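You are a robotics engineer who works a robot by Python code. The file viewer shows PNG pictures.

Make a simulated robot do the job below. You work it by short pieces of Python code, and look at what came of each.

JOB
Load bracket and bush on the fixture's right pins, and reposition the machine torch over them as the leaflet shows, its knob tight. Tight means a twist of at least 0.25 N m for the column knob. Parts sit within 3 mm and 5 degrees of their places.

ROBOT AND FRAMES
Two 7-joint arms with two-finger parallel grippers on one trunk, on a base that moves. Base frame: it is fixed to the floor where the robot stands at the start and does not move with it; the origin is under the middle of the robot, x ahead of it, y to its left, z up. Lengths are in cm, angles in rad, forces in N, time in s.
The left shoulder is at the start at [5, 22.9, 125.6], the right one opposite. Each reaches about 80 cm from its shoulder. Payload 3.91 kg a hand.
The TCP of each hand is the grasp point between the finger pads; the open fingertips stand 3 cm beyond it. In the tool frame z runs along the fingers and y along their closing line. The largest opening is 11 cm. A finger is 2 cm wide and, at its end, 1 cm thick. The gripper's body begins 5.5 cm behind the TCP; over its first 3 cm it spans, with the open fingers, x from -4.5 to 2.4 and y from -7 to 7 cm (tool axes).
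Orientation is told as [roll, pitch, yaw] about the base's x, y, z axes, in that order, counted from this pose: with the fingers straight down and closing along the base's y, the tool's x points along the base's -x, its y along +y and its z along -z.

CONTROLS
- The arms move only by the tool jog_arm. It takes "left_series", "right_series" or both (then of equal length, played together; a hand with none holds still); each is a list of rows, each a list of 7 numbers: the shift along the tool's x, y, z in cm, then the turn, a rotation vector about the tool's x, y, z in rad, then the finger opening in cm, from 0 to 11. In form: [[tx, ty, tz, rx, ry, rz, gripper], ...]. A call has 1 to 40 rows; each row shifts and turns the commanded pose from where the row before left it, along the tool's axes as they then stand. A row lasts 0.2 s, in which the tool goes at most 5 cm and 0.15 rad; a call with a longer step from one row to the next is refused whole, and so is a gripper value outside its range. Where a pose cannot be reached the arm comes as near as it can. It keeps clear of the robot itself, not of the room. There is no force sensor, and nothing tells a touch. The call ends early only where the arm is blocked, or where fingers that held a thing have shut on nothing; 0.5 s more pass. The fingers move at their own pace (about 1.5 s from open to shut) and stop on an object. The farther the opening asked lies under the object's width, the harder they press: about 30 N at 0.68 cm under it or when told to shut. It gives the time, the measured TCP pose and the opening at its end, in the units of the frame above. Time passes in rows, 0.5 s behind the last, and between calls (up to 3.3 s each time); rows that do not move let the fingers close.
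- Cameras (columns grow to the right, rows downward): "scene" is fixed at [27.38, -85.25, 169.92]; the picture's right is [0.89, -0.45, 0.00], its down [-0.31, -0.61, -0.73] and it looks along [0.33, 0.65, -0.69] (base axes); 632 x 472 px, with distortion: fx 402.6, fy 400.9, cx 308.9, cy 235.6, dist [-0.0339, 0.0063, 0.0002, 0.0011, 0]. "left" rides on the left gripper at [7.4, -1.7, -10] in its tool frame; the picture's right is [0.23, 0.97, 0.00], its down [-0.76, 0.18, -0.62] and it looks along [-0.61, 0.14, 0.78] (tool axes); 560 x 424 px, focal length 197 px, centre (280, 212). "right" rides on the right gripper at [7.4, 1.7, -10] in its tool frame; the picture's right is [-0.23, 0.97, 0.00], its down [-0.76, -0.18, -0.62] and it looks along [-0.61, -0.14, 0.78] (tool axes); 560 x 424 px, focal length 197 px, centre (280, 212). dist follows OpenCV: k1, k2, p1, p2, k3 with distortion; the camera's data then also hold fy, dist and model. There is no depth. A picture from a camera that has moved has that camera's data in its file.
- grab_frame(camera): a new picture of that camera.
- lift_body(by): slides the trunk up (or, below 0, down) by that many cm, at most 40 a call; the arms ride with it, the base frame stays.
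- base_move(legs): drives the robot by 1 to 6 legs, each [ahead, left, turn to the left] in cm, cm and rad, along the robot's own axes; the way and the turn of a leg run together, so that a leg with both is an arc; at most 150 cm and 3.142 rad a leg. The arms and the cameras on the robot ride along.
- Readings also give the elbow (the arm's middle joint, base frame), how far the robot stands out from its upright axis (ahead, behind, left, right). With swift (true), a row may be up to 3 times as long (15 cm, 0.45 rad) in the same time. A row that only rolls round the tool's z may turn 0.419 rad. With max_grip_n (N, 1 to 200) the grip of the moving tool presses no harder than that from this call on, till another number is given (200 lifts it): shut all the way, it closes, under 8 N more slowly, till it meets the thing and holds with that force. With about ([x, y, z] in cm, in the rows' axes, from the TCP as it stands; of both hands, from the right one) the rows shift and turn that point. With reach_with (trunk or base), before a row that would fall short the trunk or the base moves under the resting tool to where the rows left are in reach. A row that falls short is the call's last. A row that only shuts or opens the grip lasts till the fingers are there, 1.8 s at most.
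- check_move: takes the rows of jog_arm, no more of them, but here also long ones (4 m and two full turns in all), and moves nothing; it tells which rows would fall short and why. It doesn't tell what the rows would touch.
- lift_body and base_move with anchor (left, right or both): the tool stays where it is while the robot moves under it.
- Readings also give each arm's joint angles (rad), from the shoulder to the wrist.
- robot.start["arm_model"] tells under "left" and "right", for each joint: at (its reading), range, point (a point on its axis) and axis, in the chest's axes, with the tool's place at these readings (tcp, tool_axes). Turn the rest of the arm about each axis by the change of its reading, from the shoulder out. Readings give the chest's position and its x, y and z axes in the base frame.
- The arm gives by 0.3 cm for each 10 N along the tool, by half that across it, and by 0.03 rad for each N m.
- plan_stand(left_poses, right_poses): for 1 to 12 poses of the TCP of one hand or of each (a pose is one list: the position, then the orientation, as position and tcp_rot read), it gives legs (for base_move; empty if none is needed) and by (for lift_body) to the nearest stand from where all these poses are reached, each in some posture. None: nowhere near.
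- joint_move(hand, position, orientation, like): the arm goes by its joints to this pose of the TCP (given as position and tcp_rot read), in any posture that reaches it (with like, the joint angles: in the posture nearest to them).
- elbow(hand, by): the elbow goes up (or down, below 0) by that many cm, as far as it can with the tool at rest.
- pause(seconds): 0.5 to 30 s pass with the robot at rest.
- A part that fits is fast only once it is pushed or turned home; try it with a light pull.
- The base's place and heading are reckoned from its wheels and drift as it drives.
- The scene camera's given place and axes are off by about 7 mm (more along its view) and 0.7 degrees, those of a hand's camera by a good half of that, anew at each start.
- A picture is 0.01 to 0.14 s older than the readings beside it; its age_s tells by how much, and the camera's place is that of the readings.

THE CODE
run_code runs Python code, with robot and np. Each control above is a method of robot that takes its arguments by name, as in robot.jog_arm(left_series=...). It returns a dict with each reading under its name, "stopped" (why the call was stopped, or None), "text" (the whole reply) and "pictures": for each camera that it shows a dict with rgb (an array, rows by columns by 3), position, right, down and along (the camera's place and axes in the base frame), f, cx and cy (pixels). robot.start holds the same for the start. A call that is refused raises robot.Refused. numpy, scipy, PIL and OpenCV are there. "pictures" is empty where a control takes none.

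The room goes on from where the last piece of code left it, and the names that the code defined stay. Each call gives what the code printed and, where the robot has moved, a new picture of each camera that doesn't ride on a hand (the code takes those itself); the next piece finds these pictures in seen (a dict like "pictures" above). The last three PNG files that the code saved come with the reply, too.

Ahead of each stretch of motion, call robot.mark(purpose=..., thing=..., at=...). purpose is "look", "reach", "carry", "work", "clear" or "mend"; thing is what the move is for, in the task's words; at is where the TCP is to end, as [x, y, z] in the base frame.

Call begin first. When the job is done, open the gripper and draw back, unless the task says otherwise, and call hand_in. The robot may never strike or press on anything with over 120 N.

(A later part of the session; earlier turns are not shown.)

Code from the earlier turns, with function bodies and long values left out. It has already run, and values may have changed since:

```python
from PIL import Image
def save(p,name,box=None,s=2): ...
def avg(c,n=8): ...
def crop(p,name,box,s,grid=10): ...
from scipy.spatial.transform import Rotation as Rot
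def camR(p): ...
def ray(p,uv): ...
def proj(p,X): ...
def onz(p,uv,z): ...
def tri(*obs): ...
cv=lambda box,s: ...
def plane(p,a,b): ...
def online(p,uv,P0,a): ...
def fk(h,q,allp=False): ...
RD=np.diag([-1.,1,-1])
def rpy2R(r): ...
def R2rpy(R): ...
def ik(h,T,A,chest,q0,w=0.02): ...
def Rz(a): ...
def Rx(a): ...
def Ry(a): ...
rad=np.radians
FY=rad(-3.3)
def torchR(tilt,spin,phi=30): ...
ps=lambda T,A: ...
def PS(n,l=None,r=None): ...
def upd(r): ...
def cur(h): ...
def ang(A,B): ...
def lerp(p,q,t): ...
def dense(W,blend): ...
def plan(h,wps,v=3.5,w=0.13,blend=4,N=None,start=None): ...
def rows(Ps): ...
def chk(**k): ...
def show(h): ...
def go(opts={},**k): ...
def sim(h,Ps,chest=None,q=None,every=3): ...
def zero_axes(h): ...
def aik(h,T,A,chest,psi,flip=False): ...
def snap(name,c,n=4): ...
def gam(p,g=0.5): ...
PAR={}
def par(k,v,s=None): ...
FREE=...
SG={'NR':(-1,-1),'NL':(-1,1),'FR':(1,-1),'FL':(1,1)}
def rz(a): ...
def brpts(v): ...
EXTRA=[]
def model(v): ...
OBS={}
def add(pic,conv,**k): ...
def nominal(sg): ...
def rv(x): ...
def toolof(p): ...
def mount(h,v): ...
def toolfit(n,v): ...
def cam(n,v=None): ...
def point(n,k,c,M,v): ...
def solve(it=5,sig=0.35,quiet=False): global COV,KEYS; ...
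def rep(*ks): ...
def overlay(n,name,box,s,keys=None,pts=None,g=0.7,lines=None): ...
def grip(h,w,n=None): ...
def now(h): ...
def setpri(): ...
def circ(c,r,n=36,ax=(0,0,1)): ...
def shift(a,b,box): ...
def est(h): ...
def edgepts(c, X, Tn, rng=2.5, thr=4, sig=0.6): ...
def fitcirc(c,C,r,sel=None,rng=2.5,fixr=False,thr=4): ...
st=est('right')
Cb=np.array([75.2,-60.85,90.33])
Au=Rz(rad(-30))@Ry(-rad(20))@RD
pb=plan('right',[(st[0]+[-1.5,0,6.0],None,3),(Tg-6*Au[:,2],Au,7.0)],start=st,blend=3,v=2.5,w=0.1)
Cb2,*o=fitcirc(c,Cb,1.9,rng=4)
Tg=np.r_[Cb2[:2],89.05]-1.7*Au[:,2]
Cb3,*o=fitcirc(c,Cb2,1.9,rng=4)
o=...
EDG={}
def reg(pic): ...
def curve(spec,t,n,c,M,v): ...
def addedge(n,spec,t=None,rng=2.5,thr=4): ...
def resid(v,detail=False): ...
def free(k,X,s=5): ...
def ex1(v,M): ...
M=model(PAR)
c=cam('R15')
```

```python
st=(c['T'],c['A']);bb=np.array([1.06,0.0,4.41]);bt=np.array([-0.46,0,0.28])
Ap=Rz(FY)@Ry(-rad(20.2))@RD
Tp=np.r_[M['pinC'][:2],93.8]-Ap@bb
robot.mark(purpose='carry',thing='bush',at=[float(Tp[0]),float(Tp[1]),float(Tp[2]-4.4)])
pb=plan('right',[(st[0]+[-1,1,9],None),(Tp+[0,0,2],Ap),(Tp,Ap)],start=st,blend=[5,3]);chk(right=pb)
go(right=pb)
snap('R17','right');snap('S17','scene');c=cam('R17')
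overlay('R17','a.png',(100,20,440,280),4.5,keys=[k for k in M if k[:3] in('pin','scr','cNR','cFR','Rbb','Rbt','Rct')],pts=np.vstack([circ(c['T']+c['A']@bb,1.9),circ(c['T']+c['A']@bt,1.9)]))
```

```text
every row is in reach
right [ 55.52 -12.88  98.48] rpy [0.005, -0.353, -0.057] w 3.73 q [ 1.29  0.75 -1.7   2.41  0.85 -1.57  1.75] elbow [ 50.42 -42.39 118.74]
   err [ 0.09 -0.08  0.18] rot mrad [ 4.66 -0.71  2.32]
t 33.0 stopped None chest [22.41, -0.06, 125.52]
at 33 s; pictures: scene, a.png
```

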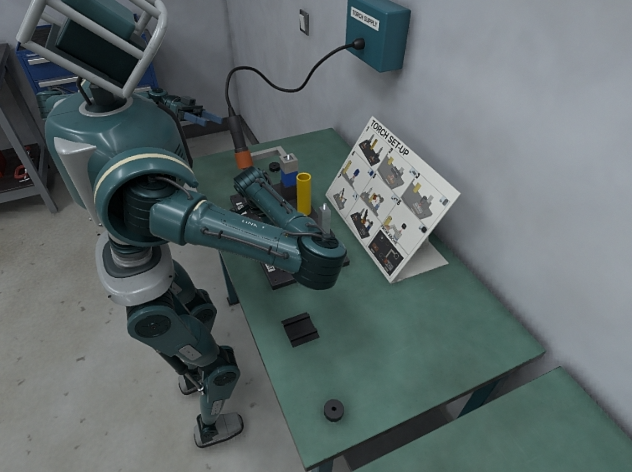

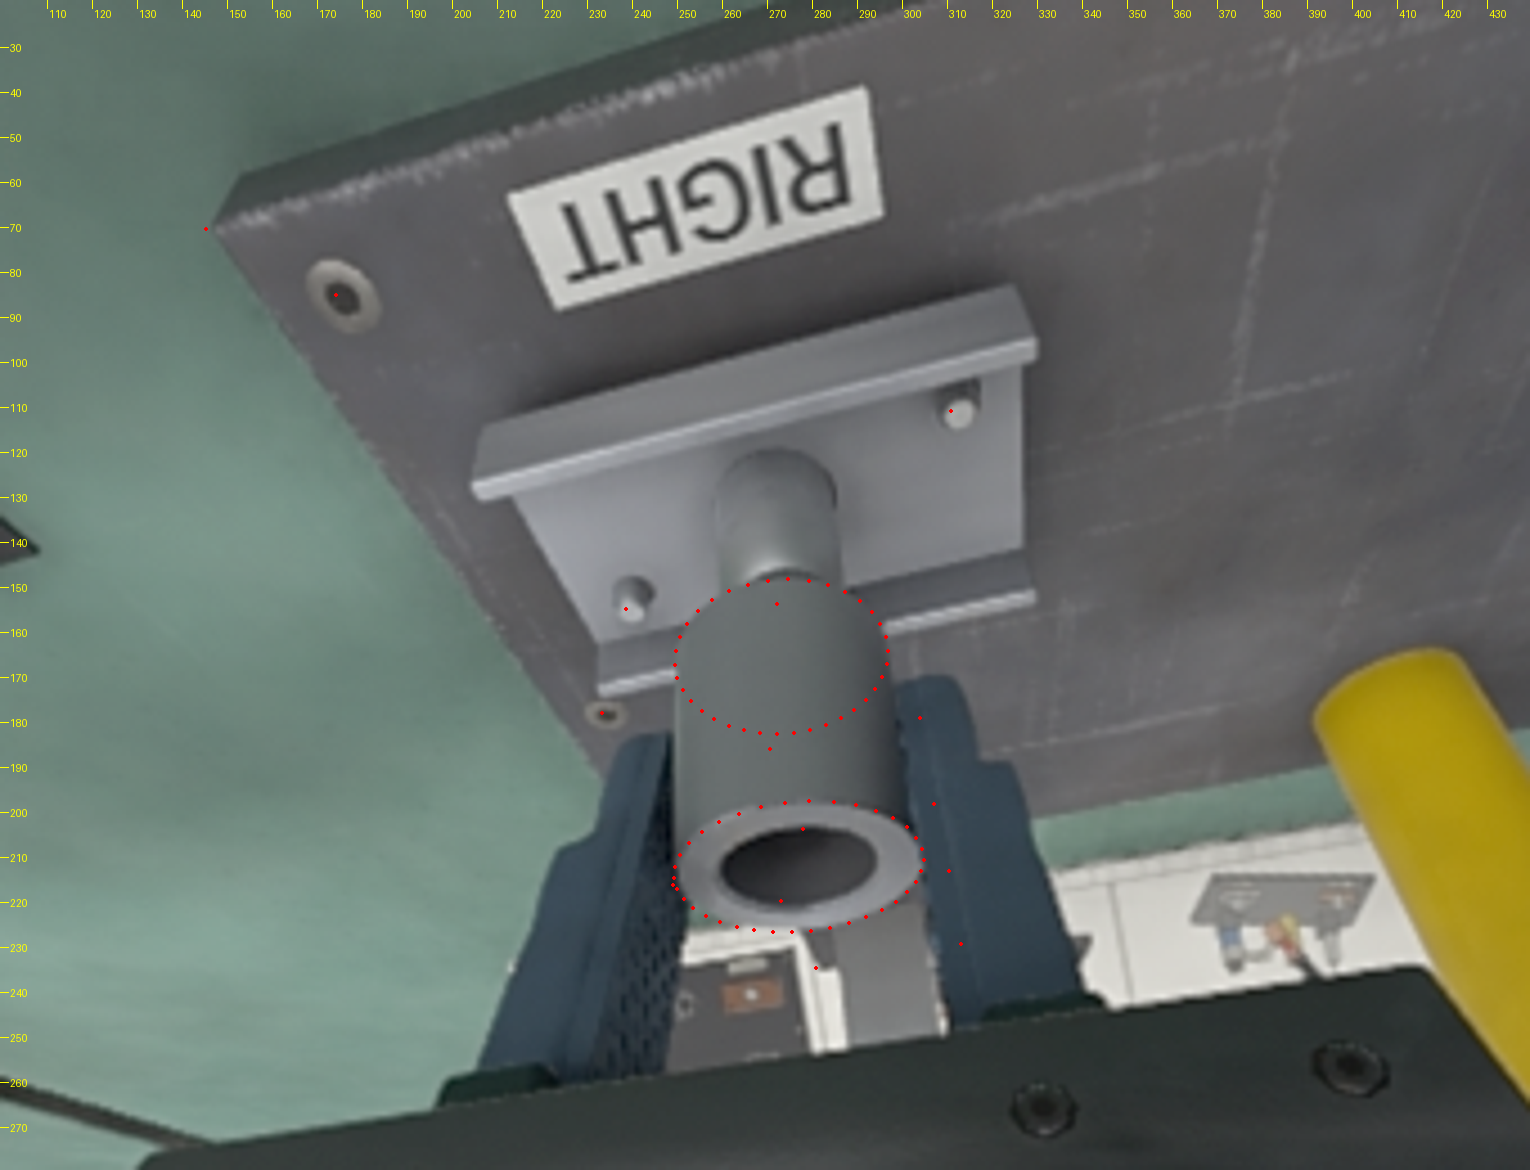

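```python
for k,v,s in [('lx',-9.3,1),('ly',-13,1),('lhx',1,1),('lhy',3,1),('Px',0,0.03),('Py',0,0.03),('Pz',1.45,0.3),('Pa',0,0.006)]:par(k,v,s)
def fixw(v,X):return np.array(X)@rz(v['fa']).T+[v['fx'],v['fy'],v['fz']]
def ex2(v,M):
    for k,(a,b) in SG.items():M['lab'+k]=fixw(v,(v['lx']+a*v['lhx'],v['ly']+b*v['lhy'],0.02))
    B=brpts(v);X=fixw(v,np.array(list(B.values()))@rz(v['Pa']).T+[v['xp']+v['Px'],-v['Y']+v['Py'],v['Pz']]);M.update(zip(['P'+k for k in B],X))
EXTRA.append(ex2)
add('R17',cv((100,20),4.5),cNR=(211,231),cbNR=(241,175),scrNR=(343,298),scrR=(606,715),pinA=(958,413),pinB=(632,611),labNR=(506,195),labNL=(866,84),labFL=(885,214),labFR=(557,313),PbrNR=(470,484),PbrNL=(1038,335),PbrFL=(1037,603),PbrFR=(601,699),PbriNL=(1039,357),PbriNR=(479,502))
add('R7',cv((20,20),3.6),labFR=(1082,403),labNR=(1178,381),labNL=(1184,637))
add('R7',cv((160,50),5),PbrFR=(236,455),PbriFR=(268,448),PbriNR=(700,343),PbrNR=(734,335),PbrNL=(819,960),PbriNL=(795,963),PbrFL=(489,1011),PbriFL=(511,1008))
add('R6',cv((60,20),4),labFR=(1010,389),labNR=(1095,367),labNL=(1110,612))
add('R2',cv((230,0),4.6),labNR=(184,180),labNL=(330,144),labFL=(334,203),labFR=(194,236))
setpri();solve(5);M=model(PAR);rep('right0','right1','right2','Pz','zq','Px','Py','Pa')
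c=cam('R17');B0=c['T']+c['A']@bb;axv=c['A']@(bt-bb);print(c['T'],B0,M['pinC'],M['pinC']-B0,1000*axv/axv[2])
overlay('R17','a.png',(235,105,315,185),10,pts=np.vstack([circ(M['pinC'],0.9),circ(M['PbrC'],1.22)]))
```

```text
rms 0.291 outliers [('S0', 'RbtNR', array([0.23, 1.27])), ('R2', 'scrL', array([1.12, 0.04])), ('L2', 'LbtNL', array([ 0.39, -1.24])), ('R17', 'cbNR', array([-0.02,  1.24]))]
right0=0.463(0.034) right1=0.355(0.022) right2=-0.211(0.061) Pz=1.568(0.031) zq=1.074(0.034) Px=0.020(0.014) Py=0.050(0.015) Pa=0.001(0.001)
[ 55.46 -12.93  98.46] [ 55.99 -12.94  93.96] [ 55.98 -12.81  92.55] [-0.01  0.13 -1.4 ] [  -0.05   -3.93 1000.  ]
at 33 s; pictures: a.png
```

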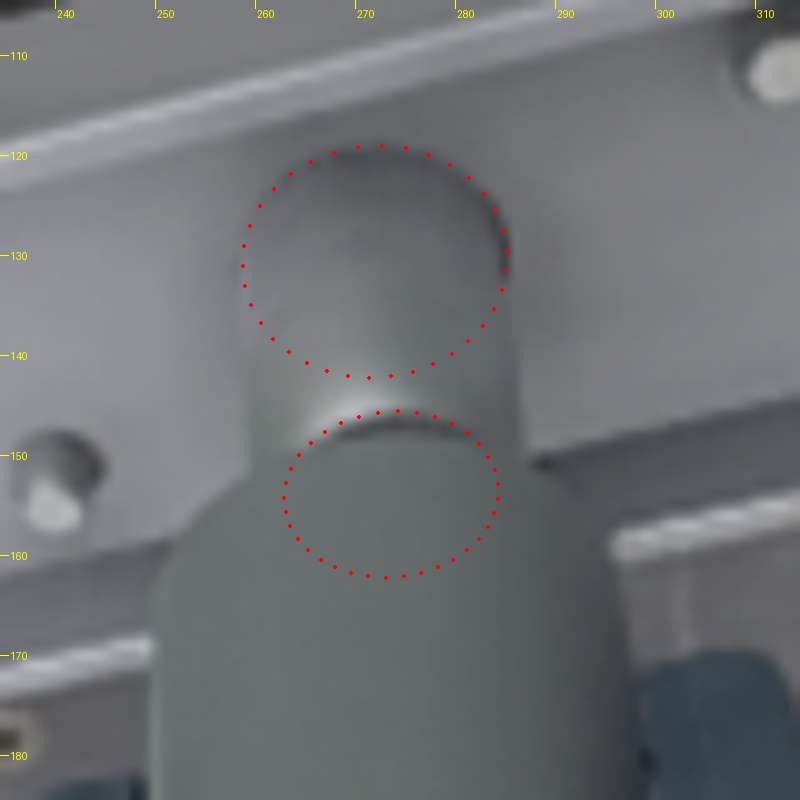

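```python
Te=np.r_[M['pinC'][:2],89.45-0.15]-Ap@bb
robot.mark(purpose='carry',thing='bush',at=[float(x) for x in Te])
go(right=plan('right',[(Te+[0,0,3.9],Ap),(Te,Ap)],v=0.8,start=(c['T'],c['A']),blend=0.4))
snap('R18','right');c=cam('R18')
overlay('R18','a.png',(100,20,440,280),4.5,keys=[k for k in M if k[:3] in('pin','scr','cNR','cFR','lab','Pbr')],pts=np.vstack([circ(c['T']+c['A']@bb,1.9),circ(c['T']+c['A']@bt,1.9)]))
print(c['T'],Te)
```

```text
right [ 55.41 -12.76  94.21] rpy [0.001, -0.354, -0.057] w 3.73 q [ 1.21  0.73 -1.78  2.34  0.71 -1.51  1.76] elbow [ 50.17 -42.02 116.71]
   err [-0.04  0.02  0.41] rot mrad [ 0.85 -1.49  0.94]
t 34.7 stopped None chest [22.37, -0.02, 125.58]
[ 55.41 -12.77  94.27] [ 55.45 -12.78  93.8 ]
at 35 s; pictures: scene, a.png
```

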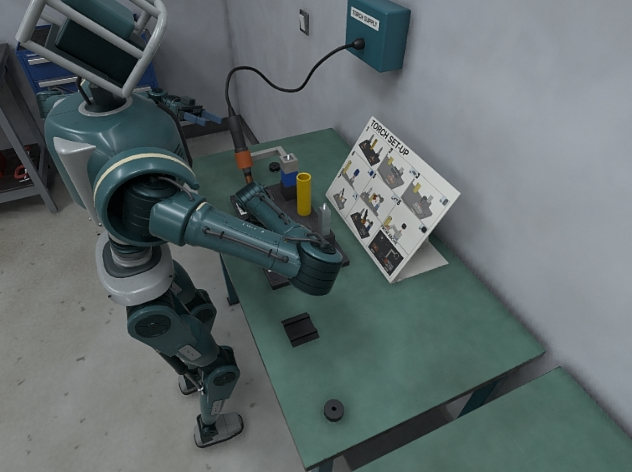

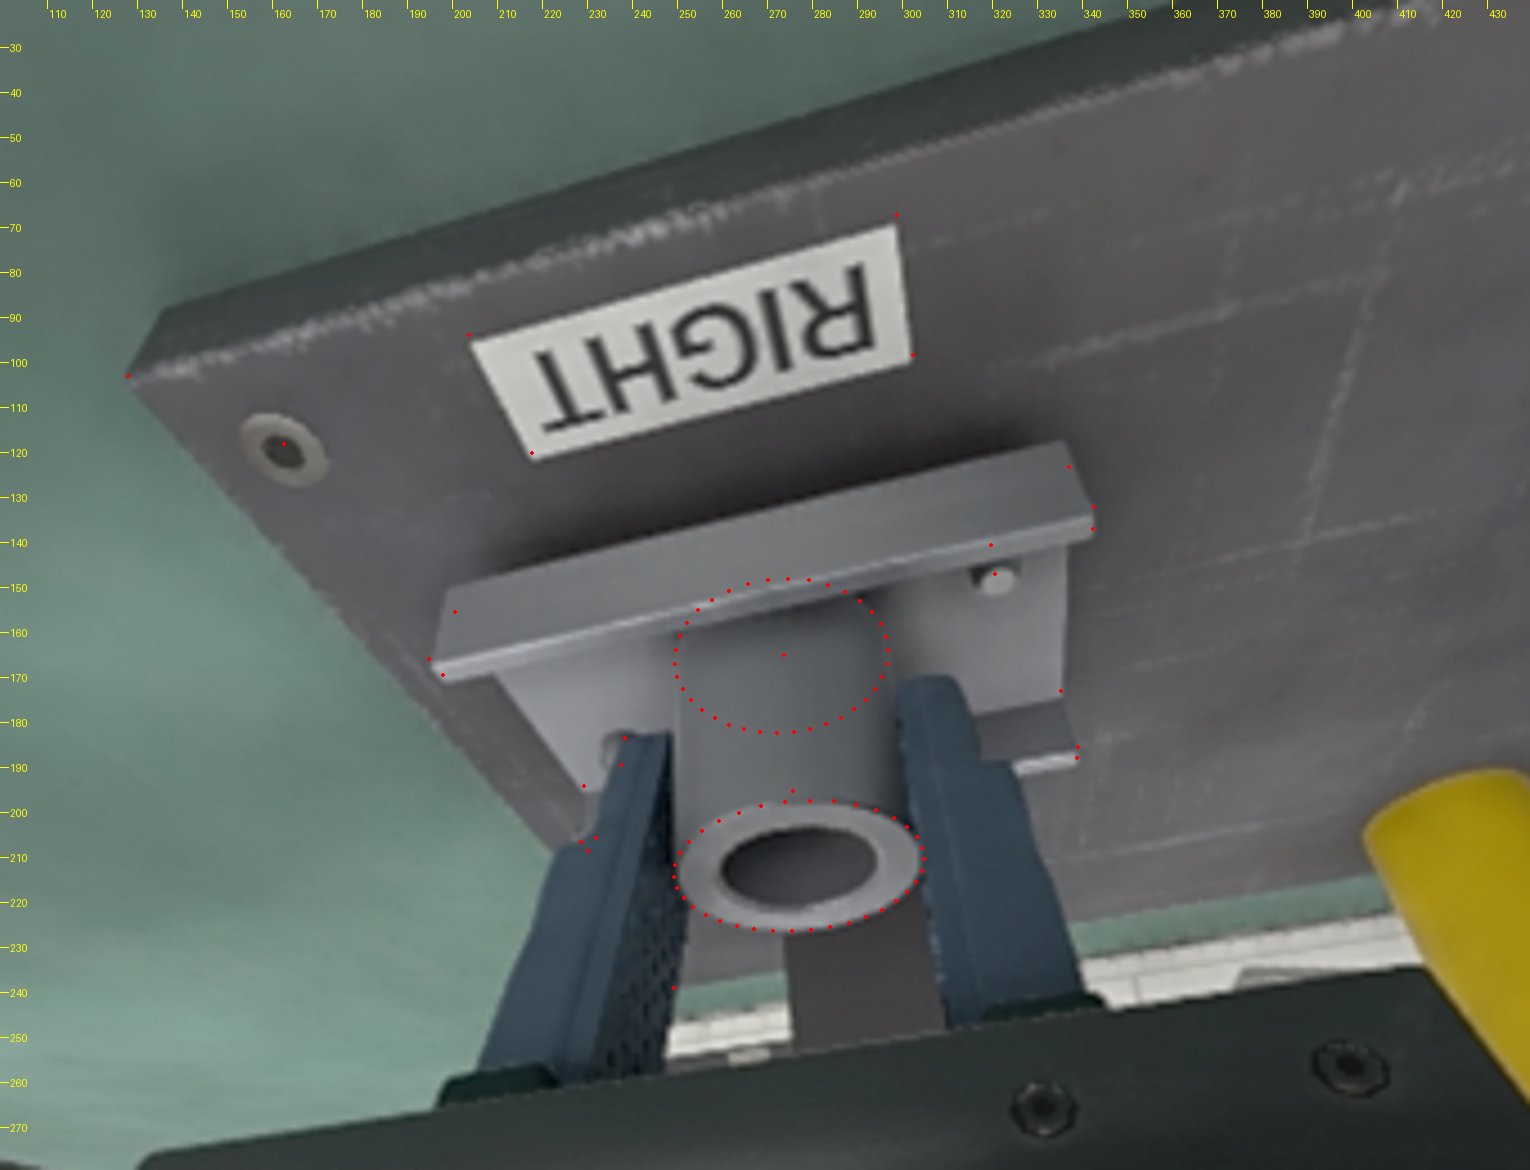

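```python
add('R18',cv((100,20),4.5),cNR=(123,381),scrNR=(284,452),pinA=(997,581),labNR=(468,343),labNL=(896,222),labFL=(913,362),labFR=(532,462),PbrNR=(429,666),PbrNL=(1094,512),PbrFL=(1079,763),PbriNL=(1095,537),PbriNR=(443,684))
setpri();solve(5);M=model(PAR);c=cam('R18');print(c['T'],c['T']+c['A']@bb,c['T']+c['A']@bt,M['PbrC'],M['bushL'])
```

```text
rms 0.289 outliers [('S0', 'RbtNR', array([0.23, 1.26])), ('R2', 'scrL', array([1.13, 0.03])), ('L2', 'LbtNL', array([ 0.38, -1.22]))]
[ 55.39 -12.77  94.16] [ 55.92 -12.8   89.66] [ 55.92 -12.8   94.06] [ 56.   -12.76  89.51] [57.42 13.12 94.02]
at 35 s; pictures: none, as the robot has not moved
```

```python
Aw=Rz(FY)@Ry(-rad(35))@RD;Tw=np.array([59,-13,105.])
robot.mark(purpose='clear',thing='bush',at=list(map(float,Tw)))
grip('right',5.2)
st=(Te,Ap)
pb=plan('right',[(Te+[0,0,6],Ap,6),(Tw,Aw,6.6)],start=st,blend=3,v=3);chk(right=pb)
go(right=pb)
snap('R19','right');snap('S19','scene');snap('L19','left')
overlay('R19','a.png',(60,0,560,280),3,keys=[k for k in M if k[:3] in('pin','scr','cNR','cFR','lab','Rbb','Rbt','Rct','stu','tub','slt','slb','Lbb')],pts=circ(np.r_[M['pinC'][:2],94.02],1.9))
print(toolof(L19)[0],toolof(L2)[0],cur('left')[0],shift(L2,L19,(230,20,330,180)))
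```

```text
right [ 55.56 -12.86  93.88] rpy [-0.003, -0.354, -0.056] w 5.23 q [ 1.21  0.73 -1.79  2.33  0.7  -1.5   1.76] elbow [ 50.1  -41.99 116.37]
t 35.3 None
every row is in reach
right [ 59.15 -13.   105.07] rpy [0.001, -0.608, -0.058] w 6.58 q [ 1.41  0.74 -1.65  2.47  0.76 -1.68  1.76] elbow [ 51.11 -42.3  121.89]
   err [0.15 0.   0.07] rot mrad [0.98 2.81 0.17]
t 37.1 stopped None chest [22.44, 0.03, 125.61]
[ 51.35  35.15 109.4 ] [ 51.35  35.15 109.39] [ 51.34  35.05 109.54] [ 0.12 -0.21]
at 37 s; pictures: scene, a.png
```

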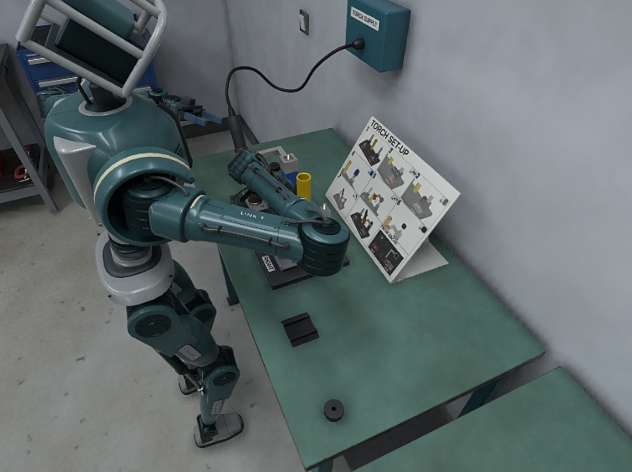

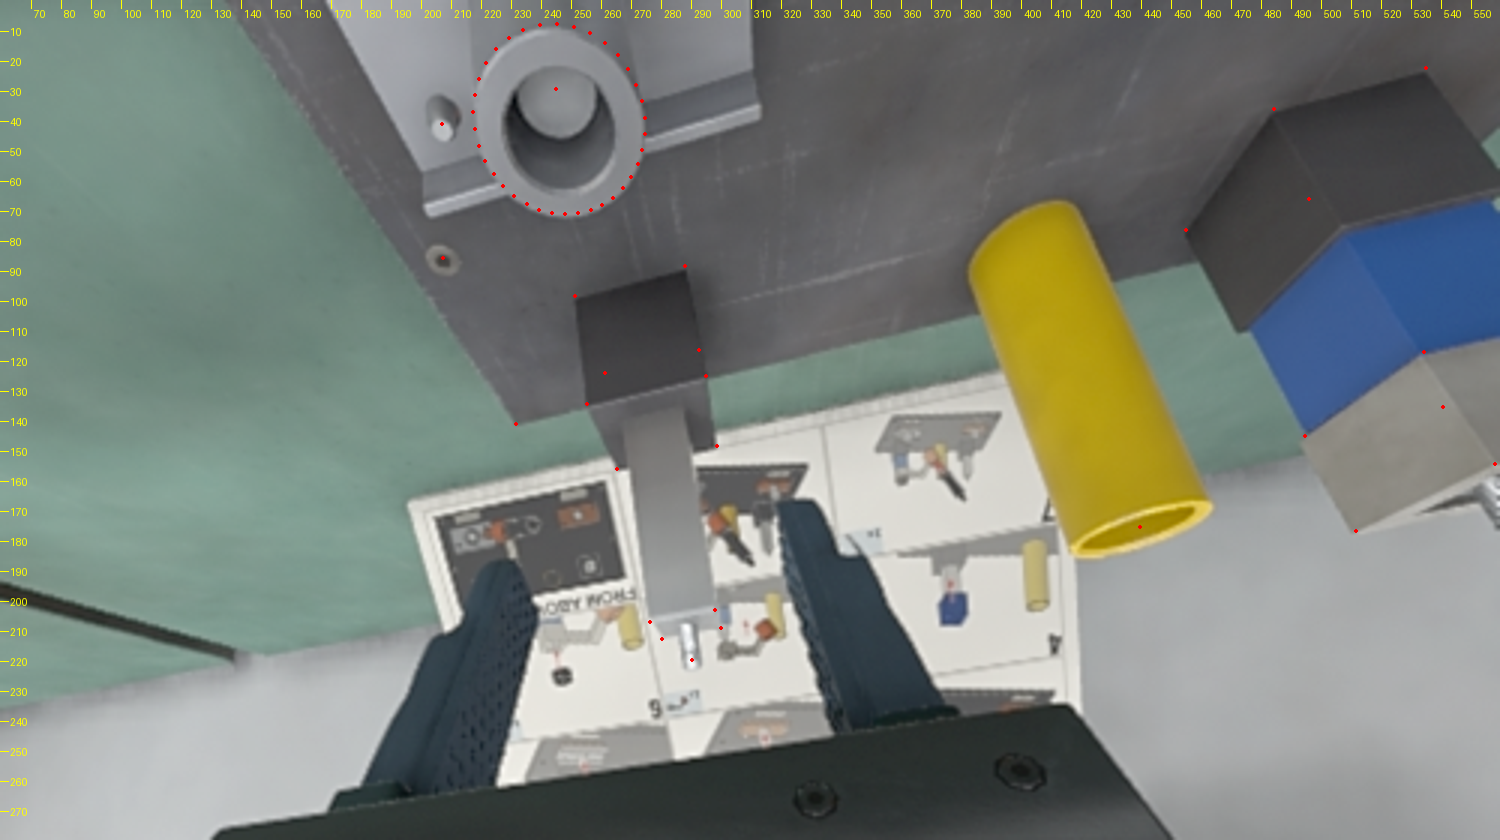

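```python
crop(gam(R19,.7),'a.png',(190,70,340,235),8);crop(gam(R19,.7),'b.png',(370,10,560,200),7)
Image.fromarray(R19['rgb']).crop((280,120,430,255)).rotate(190,resample=Image.BICUBIC).resize((1200,1080),Image.LANCZOS).save('c.png')
```

```text
at 37 s; pictures: a.png, b.png, c.png
```

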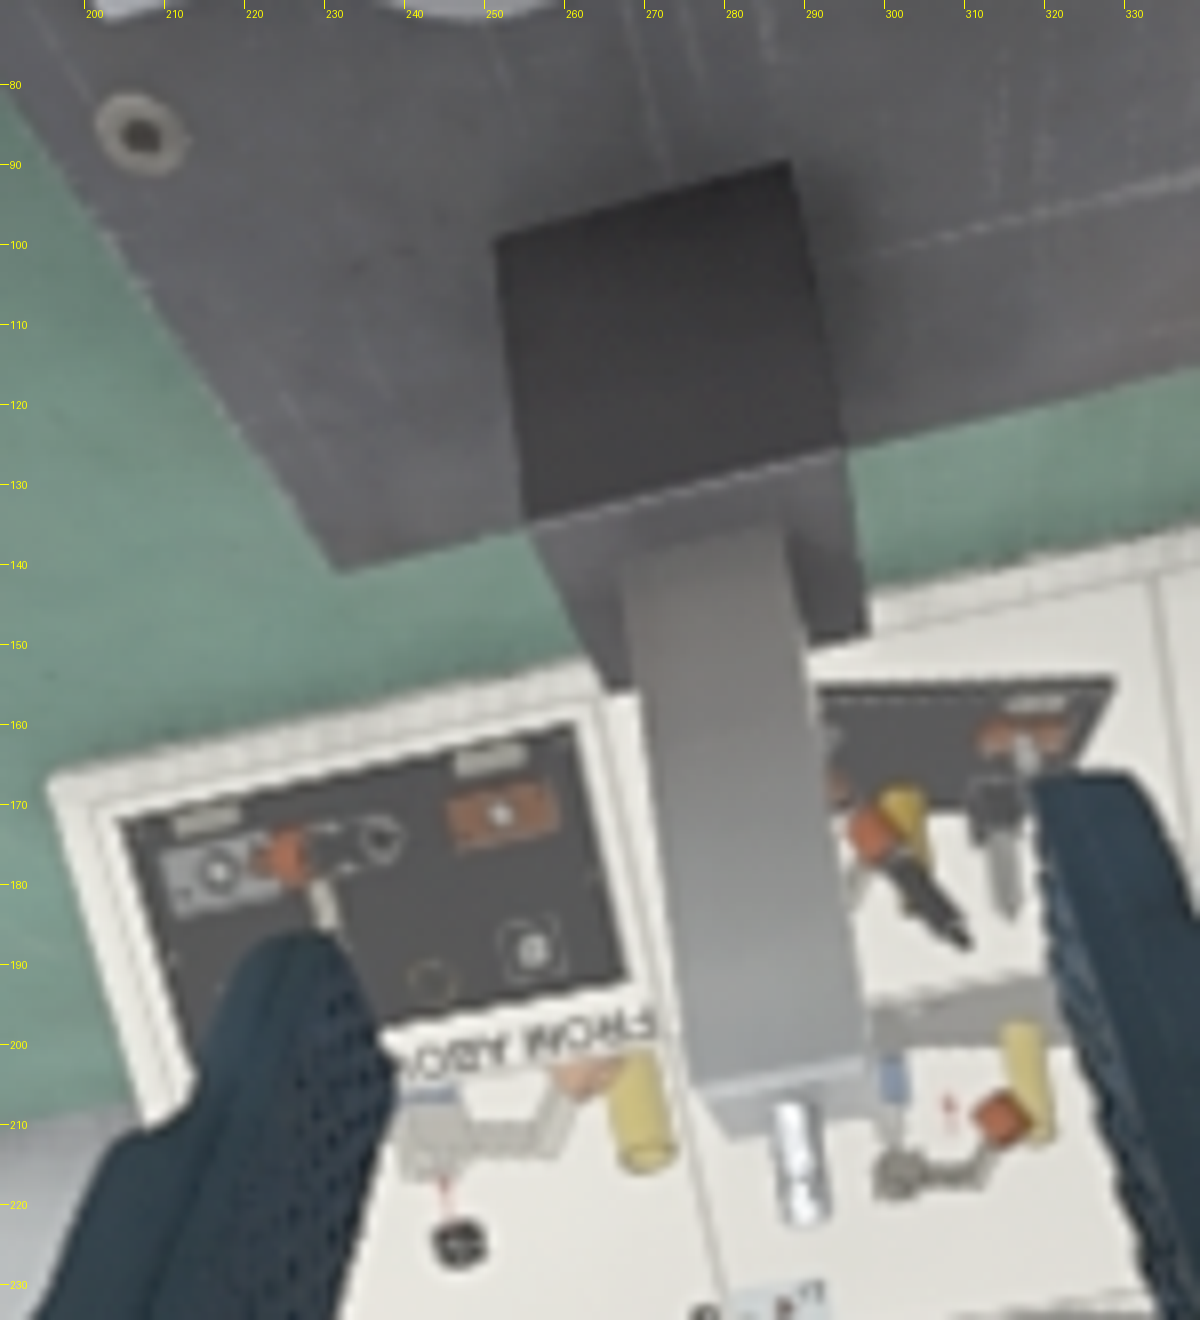

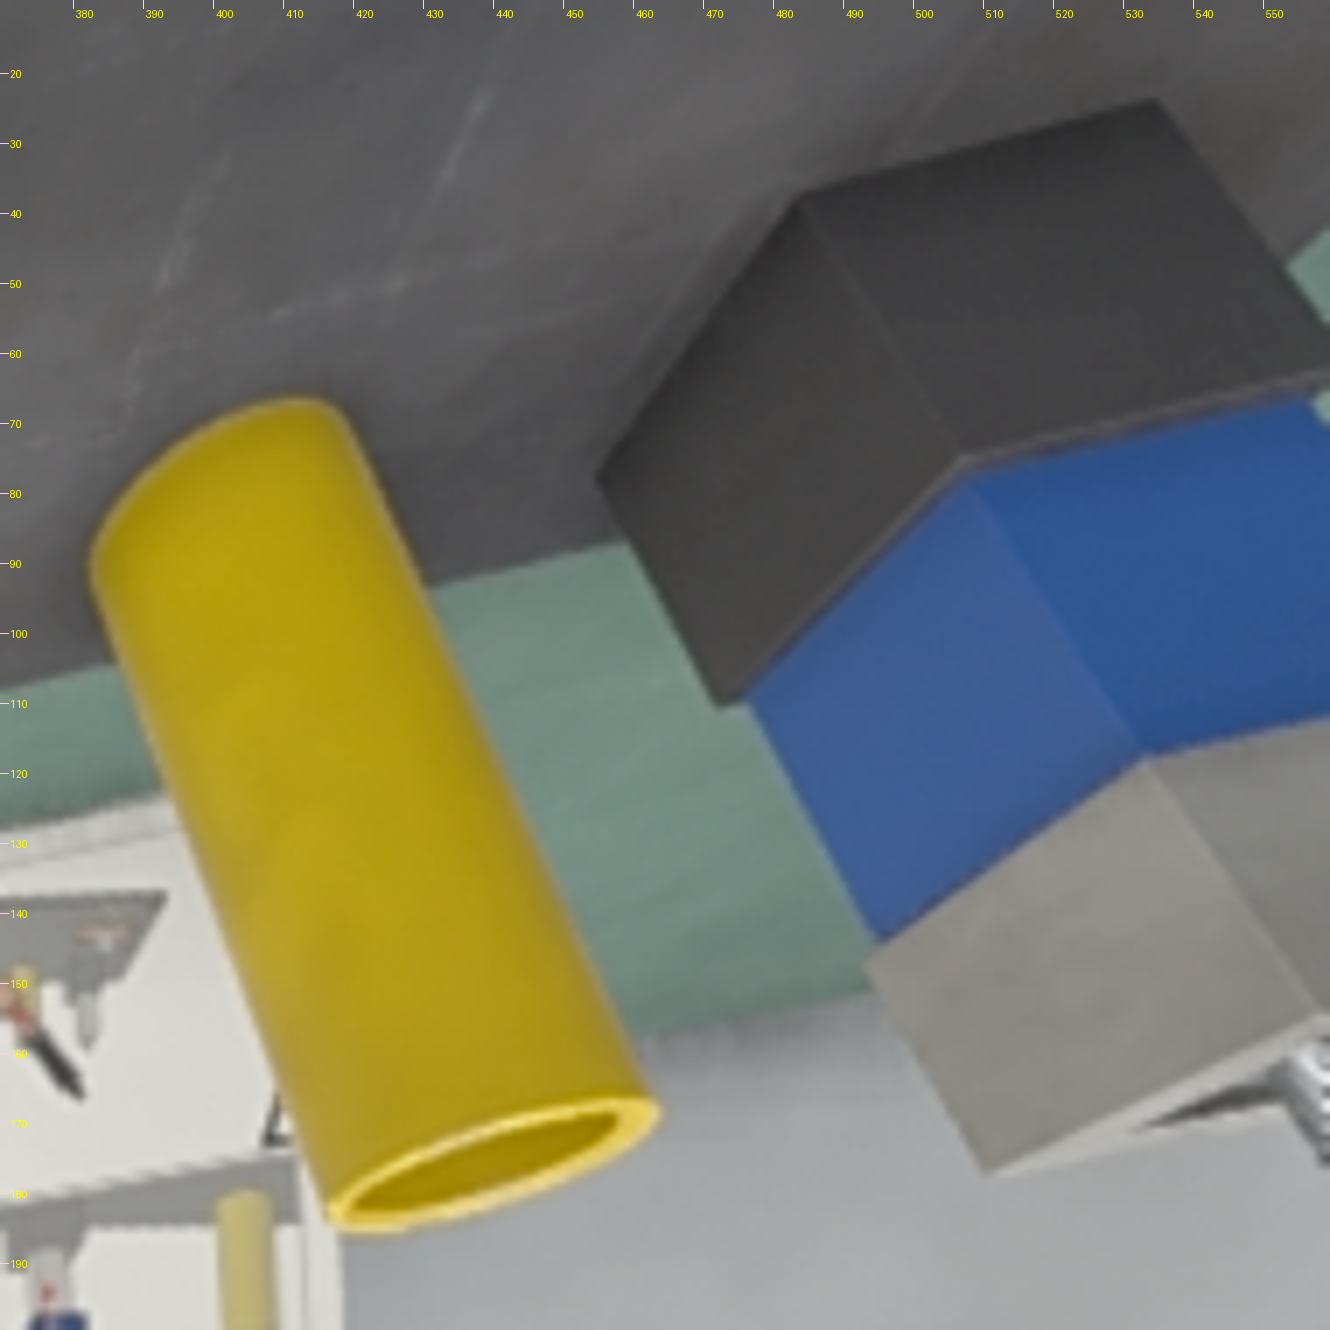

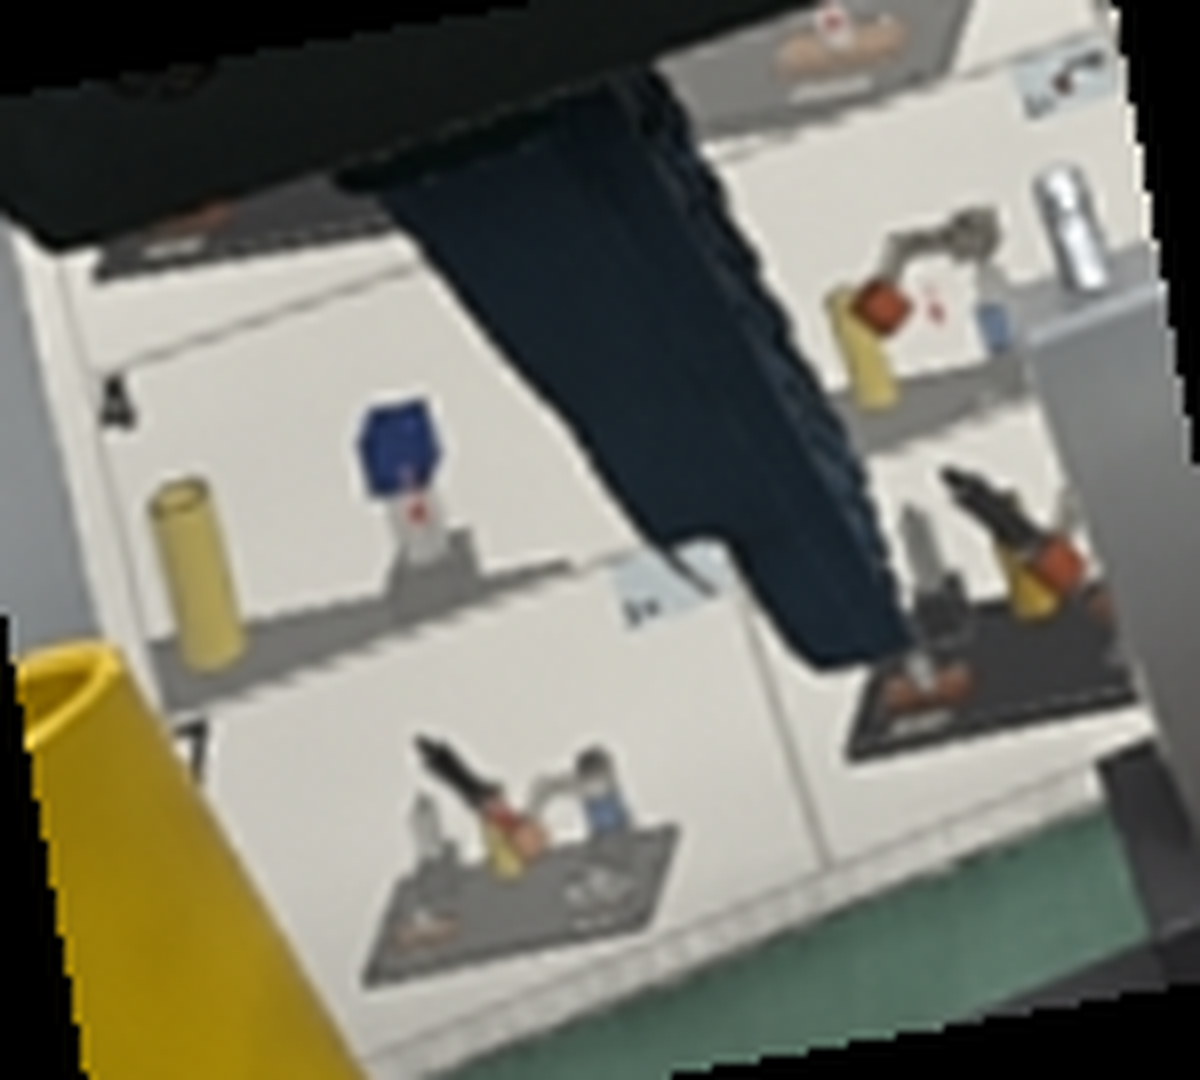

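```python
for k,v,s in [('sdx',0,0.1),('sdy',0,0.1),('sda',0,0.02),('hsp',2.1,0.2),('rt',1.85,0.3)]:par(k,v,s)
free('T0',[57.9,22.5,102.3]);par('Tax',0,0.02);par('Tay',rad(30),0.03)
for k,v in dict(r_cl=2.15,r_col=1.95,r_g=1.5,r_h=1.7,r_n=1.05,r_b=1.4,t_cl=-4.5,t_col=1.1,t_g=6,t_h=11).items():par(k,v,0.5)
def ex3(v,M):
    for k,(a,b) in SG.items():
        d=rz(v['sda'])@[a*v['hsp'],b*v['hsp'],0]+[v['xc']+v['sdx'],v['Y']+v['sdy'],0]
        M['spb'+k]=fixw(v,d+[0,0,v['zb']]);M['spt'+k]=fixw(v,d+[0,0,v['zsp']])
    M['tubeb']=fixw(v,(v['tx'],v['ty'],0))
    a=rz(v['fa'])@np.array([v['Tax'],np.sin(v['Tay']),np.cos(v['Tay'])]);M['T1']=M['T0']+a/np.linalg.norm(a)
EXTRA.append(ex3)
gv=lambda v,k:v[k] if isinstance(k,str) else k
def curve(spec,t,n,c,M,v):
    if spec[0]=='c':
        return point(n,spec[1],c,M,v)+gv(v,spec[2])*np.c_[np.cos(t),np.sin(t),0*t]
    a=point(n,spec[1],c,M,v);b=point(n,spec[2],c,M,v)
    if spec[0]=='l':return a+t[:,None]*(b-a)
    ax=(b-a)/np.linalg.norm(b-a);w=c['position']-a;w=w-ax*(w@ax);D=np.linalg.norm(w);w/=D;u=np.cross(ax,w)
    if spec[0]=='s':
        r=gv(v,spec[3]);k=r/D;return a+t[:,None]*ax+r*(k*w+spec[4]*np.sqrt(1-k*k)*u)
    if spec[0]=='a':
        return a+gv(v,spec[3])*ax+gv(v,spec[4])*(np.cos(t)[:,None]*w+np.sin(t)[:,None]*u)
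add('R19',cv((190,70),8),scrR=(141,135),cFR=(336,575),RbbNR=(493,239),RbbNL=(791,158),RbtNR=(523,527),RbtNL=(847,447),RbtFL=(871,636),RbtFR=(606,697),RctNR=(692,1097),RctNL=(866,1063),RctFR=(726,1139),studR=(806,1214))
add('R19',cv((370,10),7),LbbNR=(800,192),LbbNL=(1157,97),LbbFR=(594,473),LbtNR=(959,457),LbtFR=(718,711),spbNR=(968,477),spbFR=(745,699),slbNR=(1143,761),slbFR=(862,957),sltFR=(986,1174),sltNR=(1318,1014),tube=(495,1166))
add('R19',cv((60,0),3),pinB=(442,129),pinC=(556,96),PbrFR=(428,219),PbrFL=(763,119))
setpri();solve(5);M=model(PAR)
def torchpts(n,a='T0',b='T1'):
    c=cam(n);M=model(PAR);v=PAR;X=[]
    for r,t0,t1 in [('r_cl',v['t_cl'],0),('r_col',0,v['t_col']),('r_g',v['t_col'],v['t_g']),('r_h',v['t_g'],v['t_h']),('r_b',-6.5,v['t_cl']),('r_n',-11,-6.5),(0.6,-12.7,-12.6)]:
        if r=='r_cl' and a!='T0':r='r_b'
        for sd in(-1,1):X.append(curve(('s',a,b,r,sd),np.linspace(t0,t1,6),n,c,M,v))
        for t in(t0,t1):X.append(curve(('a',a,b,t,r),np.linspace(-1.2,1.2,7),n,c,M,v))
    return np.vstack(X)
overlay('L2','a.png',(220,0,360,230),5,pts=torchpts('L2'),g=.5)
overlay('L1','b.png',(310,50,400,210),7,pts=torchpts('L1'),g=.5)
overlay('S0','c.png',(210,100,280,210),10,pts=torchpts('S0'),g=.6)
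```

```text
rms 0.3 outliers [('S0', 'RbtNR', array([0.25, 1.23])), ('R2', 'scrL', array([1.21, 0.  ])), ('L2', 'LbtNL', array([ 0.38, -1.25])), ('R19', 'slbFR', array([ 1.14, -0.26]))]
at 37 s; pictures: a.png, b.png, c.png
```

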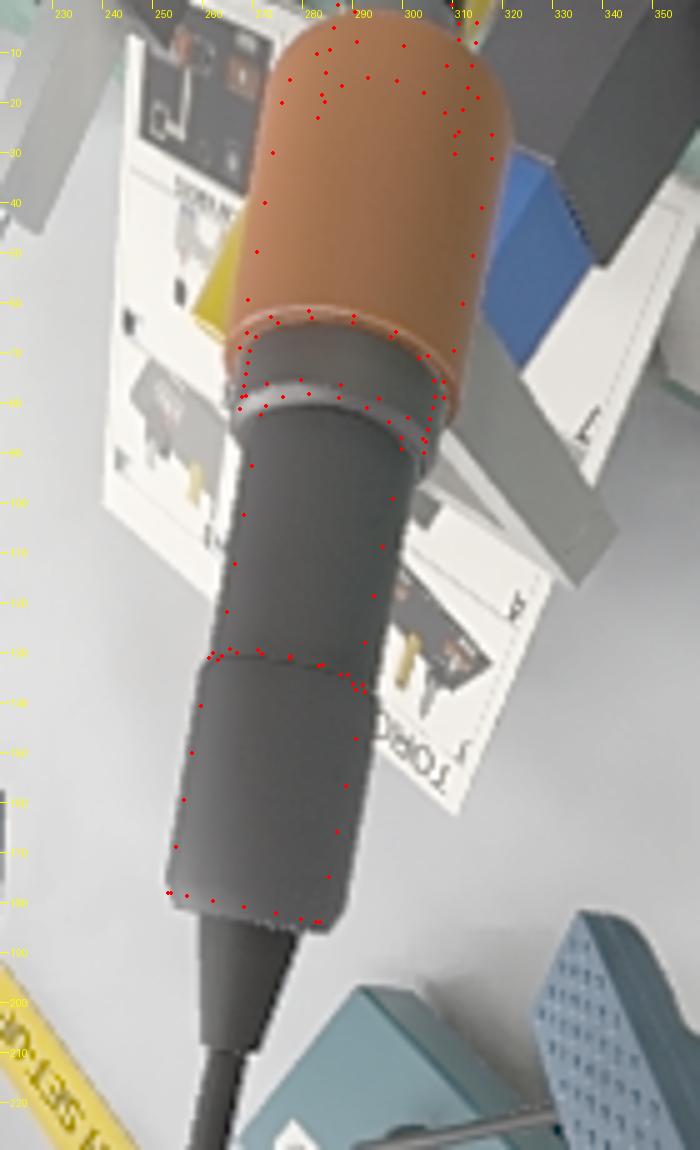

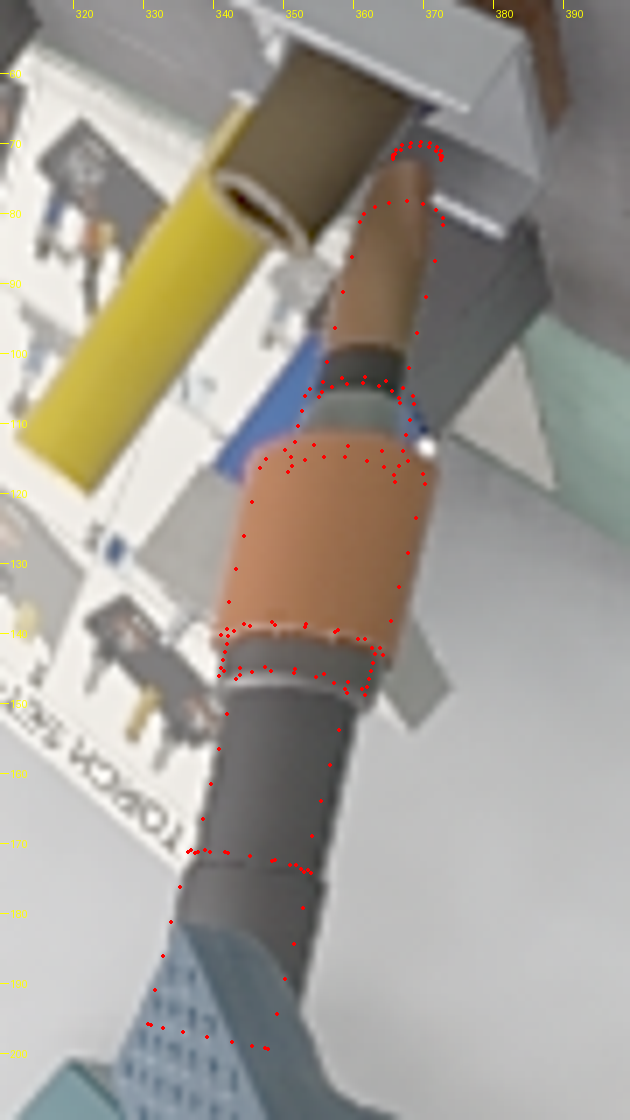

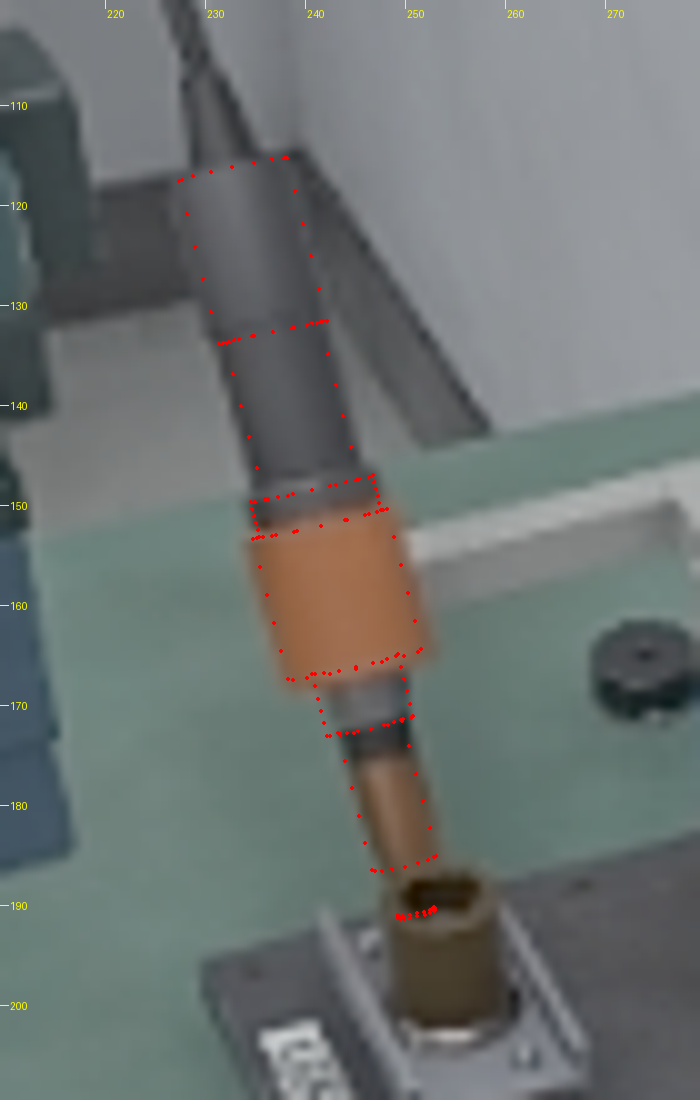

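```python
PAR.update(r_cl=2.35,r_col=2.05,r_g=1.65,r_h=1.85,t_cl=-4.9);PAR['T00']+=0.08;PAR['T01']+=0.05
add('L2',cv((220,0),5.5),f_pp=(640,1002),f_mp=(586,1108));add('L2',cv((0,0),2.5),f_pm=(552,394))
def tedges():
  for n,L in {'L2':[('r_cl',-4.4,-.4),('r_g',2,5.5),('r_h',6.6,10.5)],'L1':[('r_cl',-4.4,-.4),('r_g',1.7,5.5),('r_n',-10,-8)],'S0':[('r_cl',-4.4,-.4),('r_g',1.7,5.5),('r_n',-10,-8)],'R0':[('r_cl',-4.4,-.4),('r_g',1.7,5.5),('r_n',-10,-8)],'R2':[('r_cl',-4.4,-1),('r_n',-10,-8)],'L0':[('r_cl',-4.4,-2),('r_n',-10,-8)]}.items():
    for r,t0,t1 in L:
        for sd in(-1,1):addedge(n,('s','T0','T1',r,sd),np.linspace(t0,t1,5),rng=2.2,thr=3)
  for n in['L2','L1','R2','R0','S0']:
    if n in('L2','L1','R2','R0','S0'):addedge(n,('a','T0','T1','t_cl','r_cl'),np.linspace(-.7,.7,4),rng=2.5)
    if n in('L1','S0'):addedge(n,('a','T0','T1',0,'r_cl'),np.linspace(-.7,.7,4),rng=1.5)
  addedge('L2',('a','T0','T1',0,'r_col'),np.linspace(-.7,.7,5),rng=2)
  addedge('L2',('a','T0','T1','t_h','r_h'),np.linspace(-.7,.7,4),rng=2)
tedges()
for n in['R2','R19']:addedge(n,('c','tube','rt'),rad(20)+np.linspace(-1.4,1.4,9),rng=2)
addedge('R19',('c','tubeb','rt'),rad(210)+np.linspace(-1.3,1.3,7),rng=3)
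solve(4);tedges();solve(4);M=model(PAR)
rep('T00','T01','T02','Tax','Tay','r_cl','r_g','r_h','r_n','t_cl','t_h','rt','tx','ty','zt','hs','hsp','hc','zb','zsp','zh','zcol','zs','hdx','hdy','hda','sdx','sdy','sda','fz','fa',*['left%d'%i for i in range(6)])
print(M['tube'],M['studL'],M['studR'])
overlay('L2','a.png',(220,0,360,230),4,pts=torchpts('L2'),g=.5)
overlay('R2','b.png',(345,90,480,165),9,pts=np.vstack([circ(M['tube'],PAR['rt']),circ(M['tube'],1.5)]),keys=['sltNR','sltNL','sltFR','sltFL','LctNR','LctNL','LctFR','LctFL'])
```

```text
rms 0.336 outliers [('S0', 'RbtNR', array([0.22, 1.23])), ('R2', 'scrL', array([1.3 , 0.07])), ('L2', 'LbtNL', array([ 0.12, -1.35])), ('L2', ('s', 'T0', 'T1', 'r_cl', 1), array([1.99])), ('R17', 'cbNR', array([-0.1 ,  1.13])), ('R19', 'tube', array([-0.33, -1.14]))]
rms 0.314 outliers [('S0', 'RbtNR', array([0.22, 1.24])), ('R2', 'scrL', array([1.28, 0.07])), ('L2', 'LbtNL', array([ 0.07, -1.3 ])), ('R17', 'cbNR', array([-0.1 ,  1.14])), ('R19', 'tube', array([-0.33, -1.14]))]
T00=57.976(0.047) T01=22.721(0.043) T02=102.511(0.052) Tax=-0.013(0.002) Tay=0.558(0.002) r_cl=2.439(0.010) r_g=1.794(0.011) r_h=1.953(0.016) r_n=1.094(0.013) t_cl=-5.056(0.042) t_h=10.962(0.056) rt=1.906(0.022) tx=7.806(0.034) ty=3.559(0.028) zt=13.330(0.031) hs=2.219(0.013) hsp=2.093(0.033) hc=1.186(0.015) zb=5.418(0.015) zsp=10.596(0.039) zh=14.538(0.035) zcol=14.152(0.029) zs=15.713(0.037) hdx=-0.019(0.033) hdy=0.030(0.039) hda=0.017(0.006) sdx=0.137(0.049) sdy=0.094(0.056) sda=0.000(0.014) fz=88.026(0.046) fa=-0.056(0.001) left0=-0.360(0.038) left1=0.252(0.030) left2=0.435(0.051) left3=-0.000(0.001) left4=-0.001(0.001) left5=0.006(0.001)
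[ 69.68   3.01 101.36] [ 69.41  12.47 103.74] [ 67.96 -13.48 103.74]
at 37 s; pictures: a.png, b.png
```

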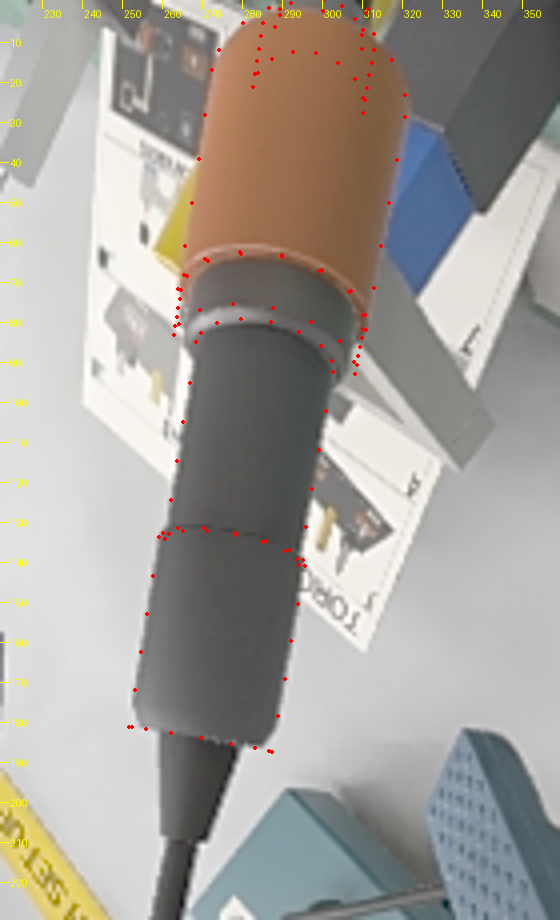

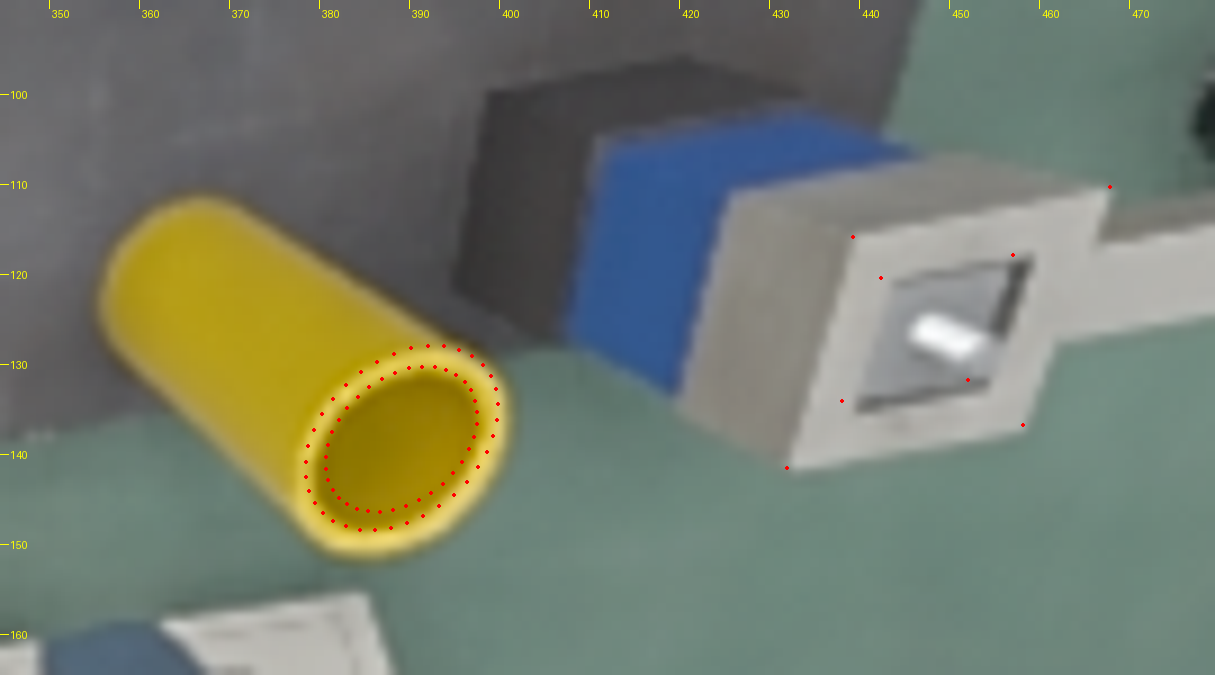

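```python
for n in['R2','R19']:EDG[n].pop(('c','tube','rt'))
PAR.update(tx=8.0,ty=3.52,rt=2.05);par('rti',1.62,0.3)
for n in['R2','R19']:addedge(n,('c','tube','rt'),rad(20)+np.linspace(-1.4,1.4,9),rng=1.2)
addedge('R2',('c','tube','rti'),rng=1.2)
EDG['L2'].pop(('a','T0','T1',0,'r_col'));par('r_col',2.1,0.05)
solve(4);M=model(PAR);rep('tx','ty','zt','rt','rti')
a_t=M['T1']-M['T0']
def axisR(a,spin,phi=30):
    R=Rot.align_vectors([a],[[0,0,1]])[0].as_matrix();return R@Rz(FY+rad(spin))@Ry(-rad(90-phi))@RD
At=axisR(a_t,-42);TG=4.2;Tg=M['T0']+TG*a_t-1.3*At[:,2]
c=cam('L2');st=(c['T'],c['A']);print(Tg,st[0],M['tube'])
pl=plan('left',[(Tg-5*At[:,2],At,7.4),(Tg,At,7.0)],start=st,v=2.5);chk(left=pl)
robot.mark(purpose='reach',thing='machine torch',at=list(map(float,Tg)))
go(left=pl);snap('L20','left')
overlay('L20','a.png',(130,0,480,280),4,pts=torchpts('L20'),g=.5,keys=['sltNL','sltFL','slbNL','slbFL','armElbowOut','tube','LbtNL','LbtFL','studL','studR'])
```

```text
rms 0.301 outliers [('S0', 'RbtNR', array([0.21, 1.24])), ('R2', 'scrL', array([1.27, 0.08])), ('L2', 'LbtNL', array([ 0.07, -1.31])), ('R17', 'cbNR', array([-0.09,  1.13])), ('R19', 'slbFR', array([ 1.1 , -0.27])), ('R19', 'tube', array([-1.74, -0.14]))]
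tx=8.076(0.028) ty=3.569(0.024) zt=13.310(0.035) rt=2.142(0.020) rti=1.669(0.017)
[ 57.26  25.98 106.22] [ 51.31  35.12 109.44] [ 69.96   3.   101.34]
left hand would fall short: row 6, 7 (row 6: joint 3, 5 at its end (1 is at the shoulder); short by 1.4 cm and 0.0 rad; another posture of the arm reaches the last pose; with reach_with the robot looks for a place from which the rows are in reach)
left [ 55.91  27.86 106.7 ] rpy [-1.285, -1.162, 0.392] w 7.09 q [ 2.07  2.04 -2.56  2.21  2.86 -0.57 -1.52] elbow [ 17.07  51.03 118.09]
   err [-1.35  1.88  0.48] rot mrad [ 4.47 -0.1   2.47]
t 38.6 stopped None chest [22.52, 0.11, 125.59]
at 39 s; pictures: scene, a.png
```

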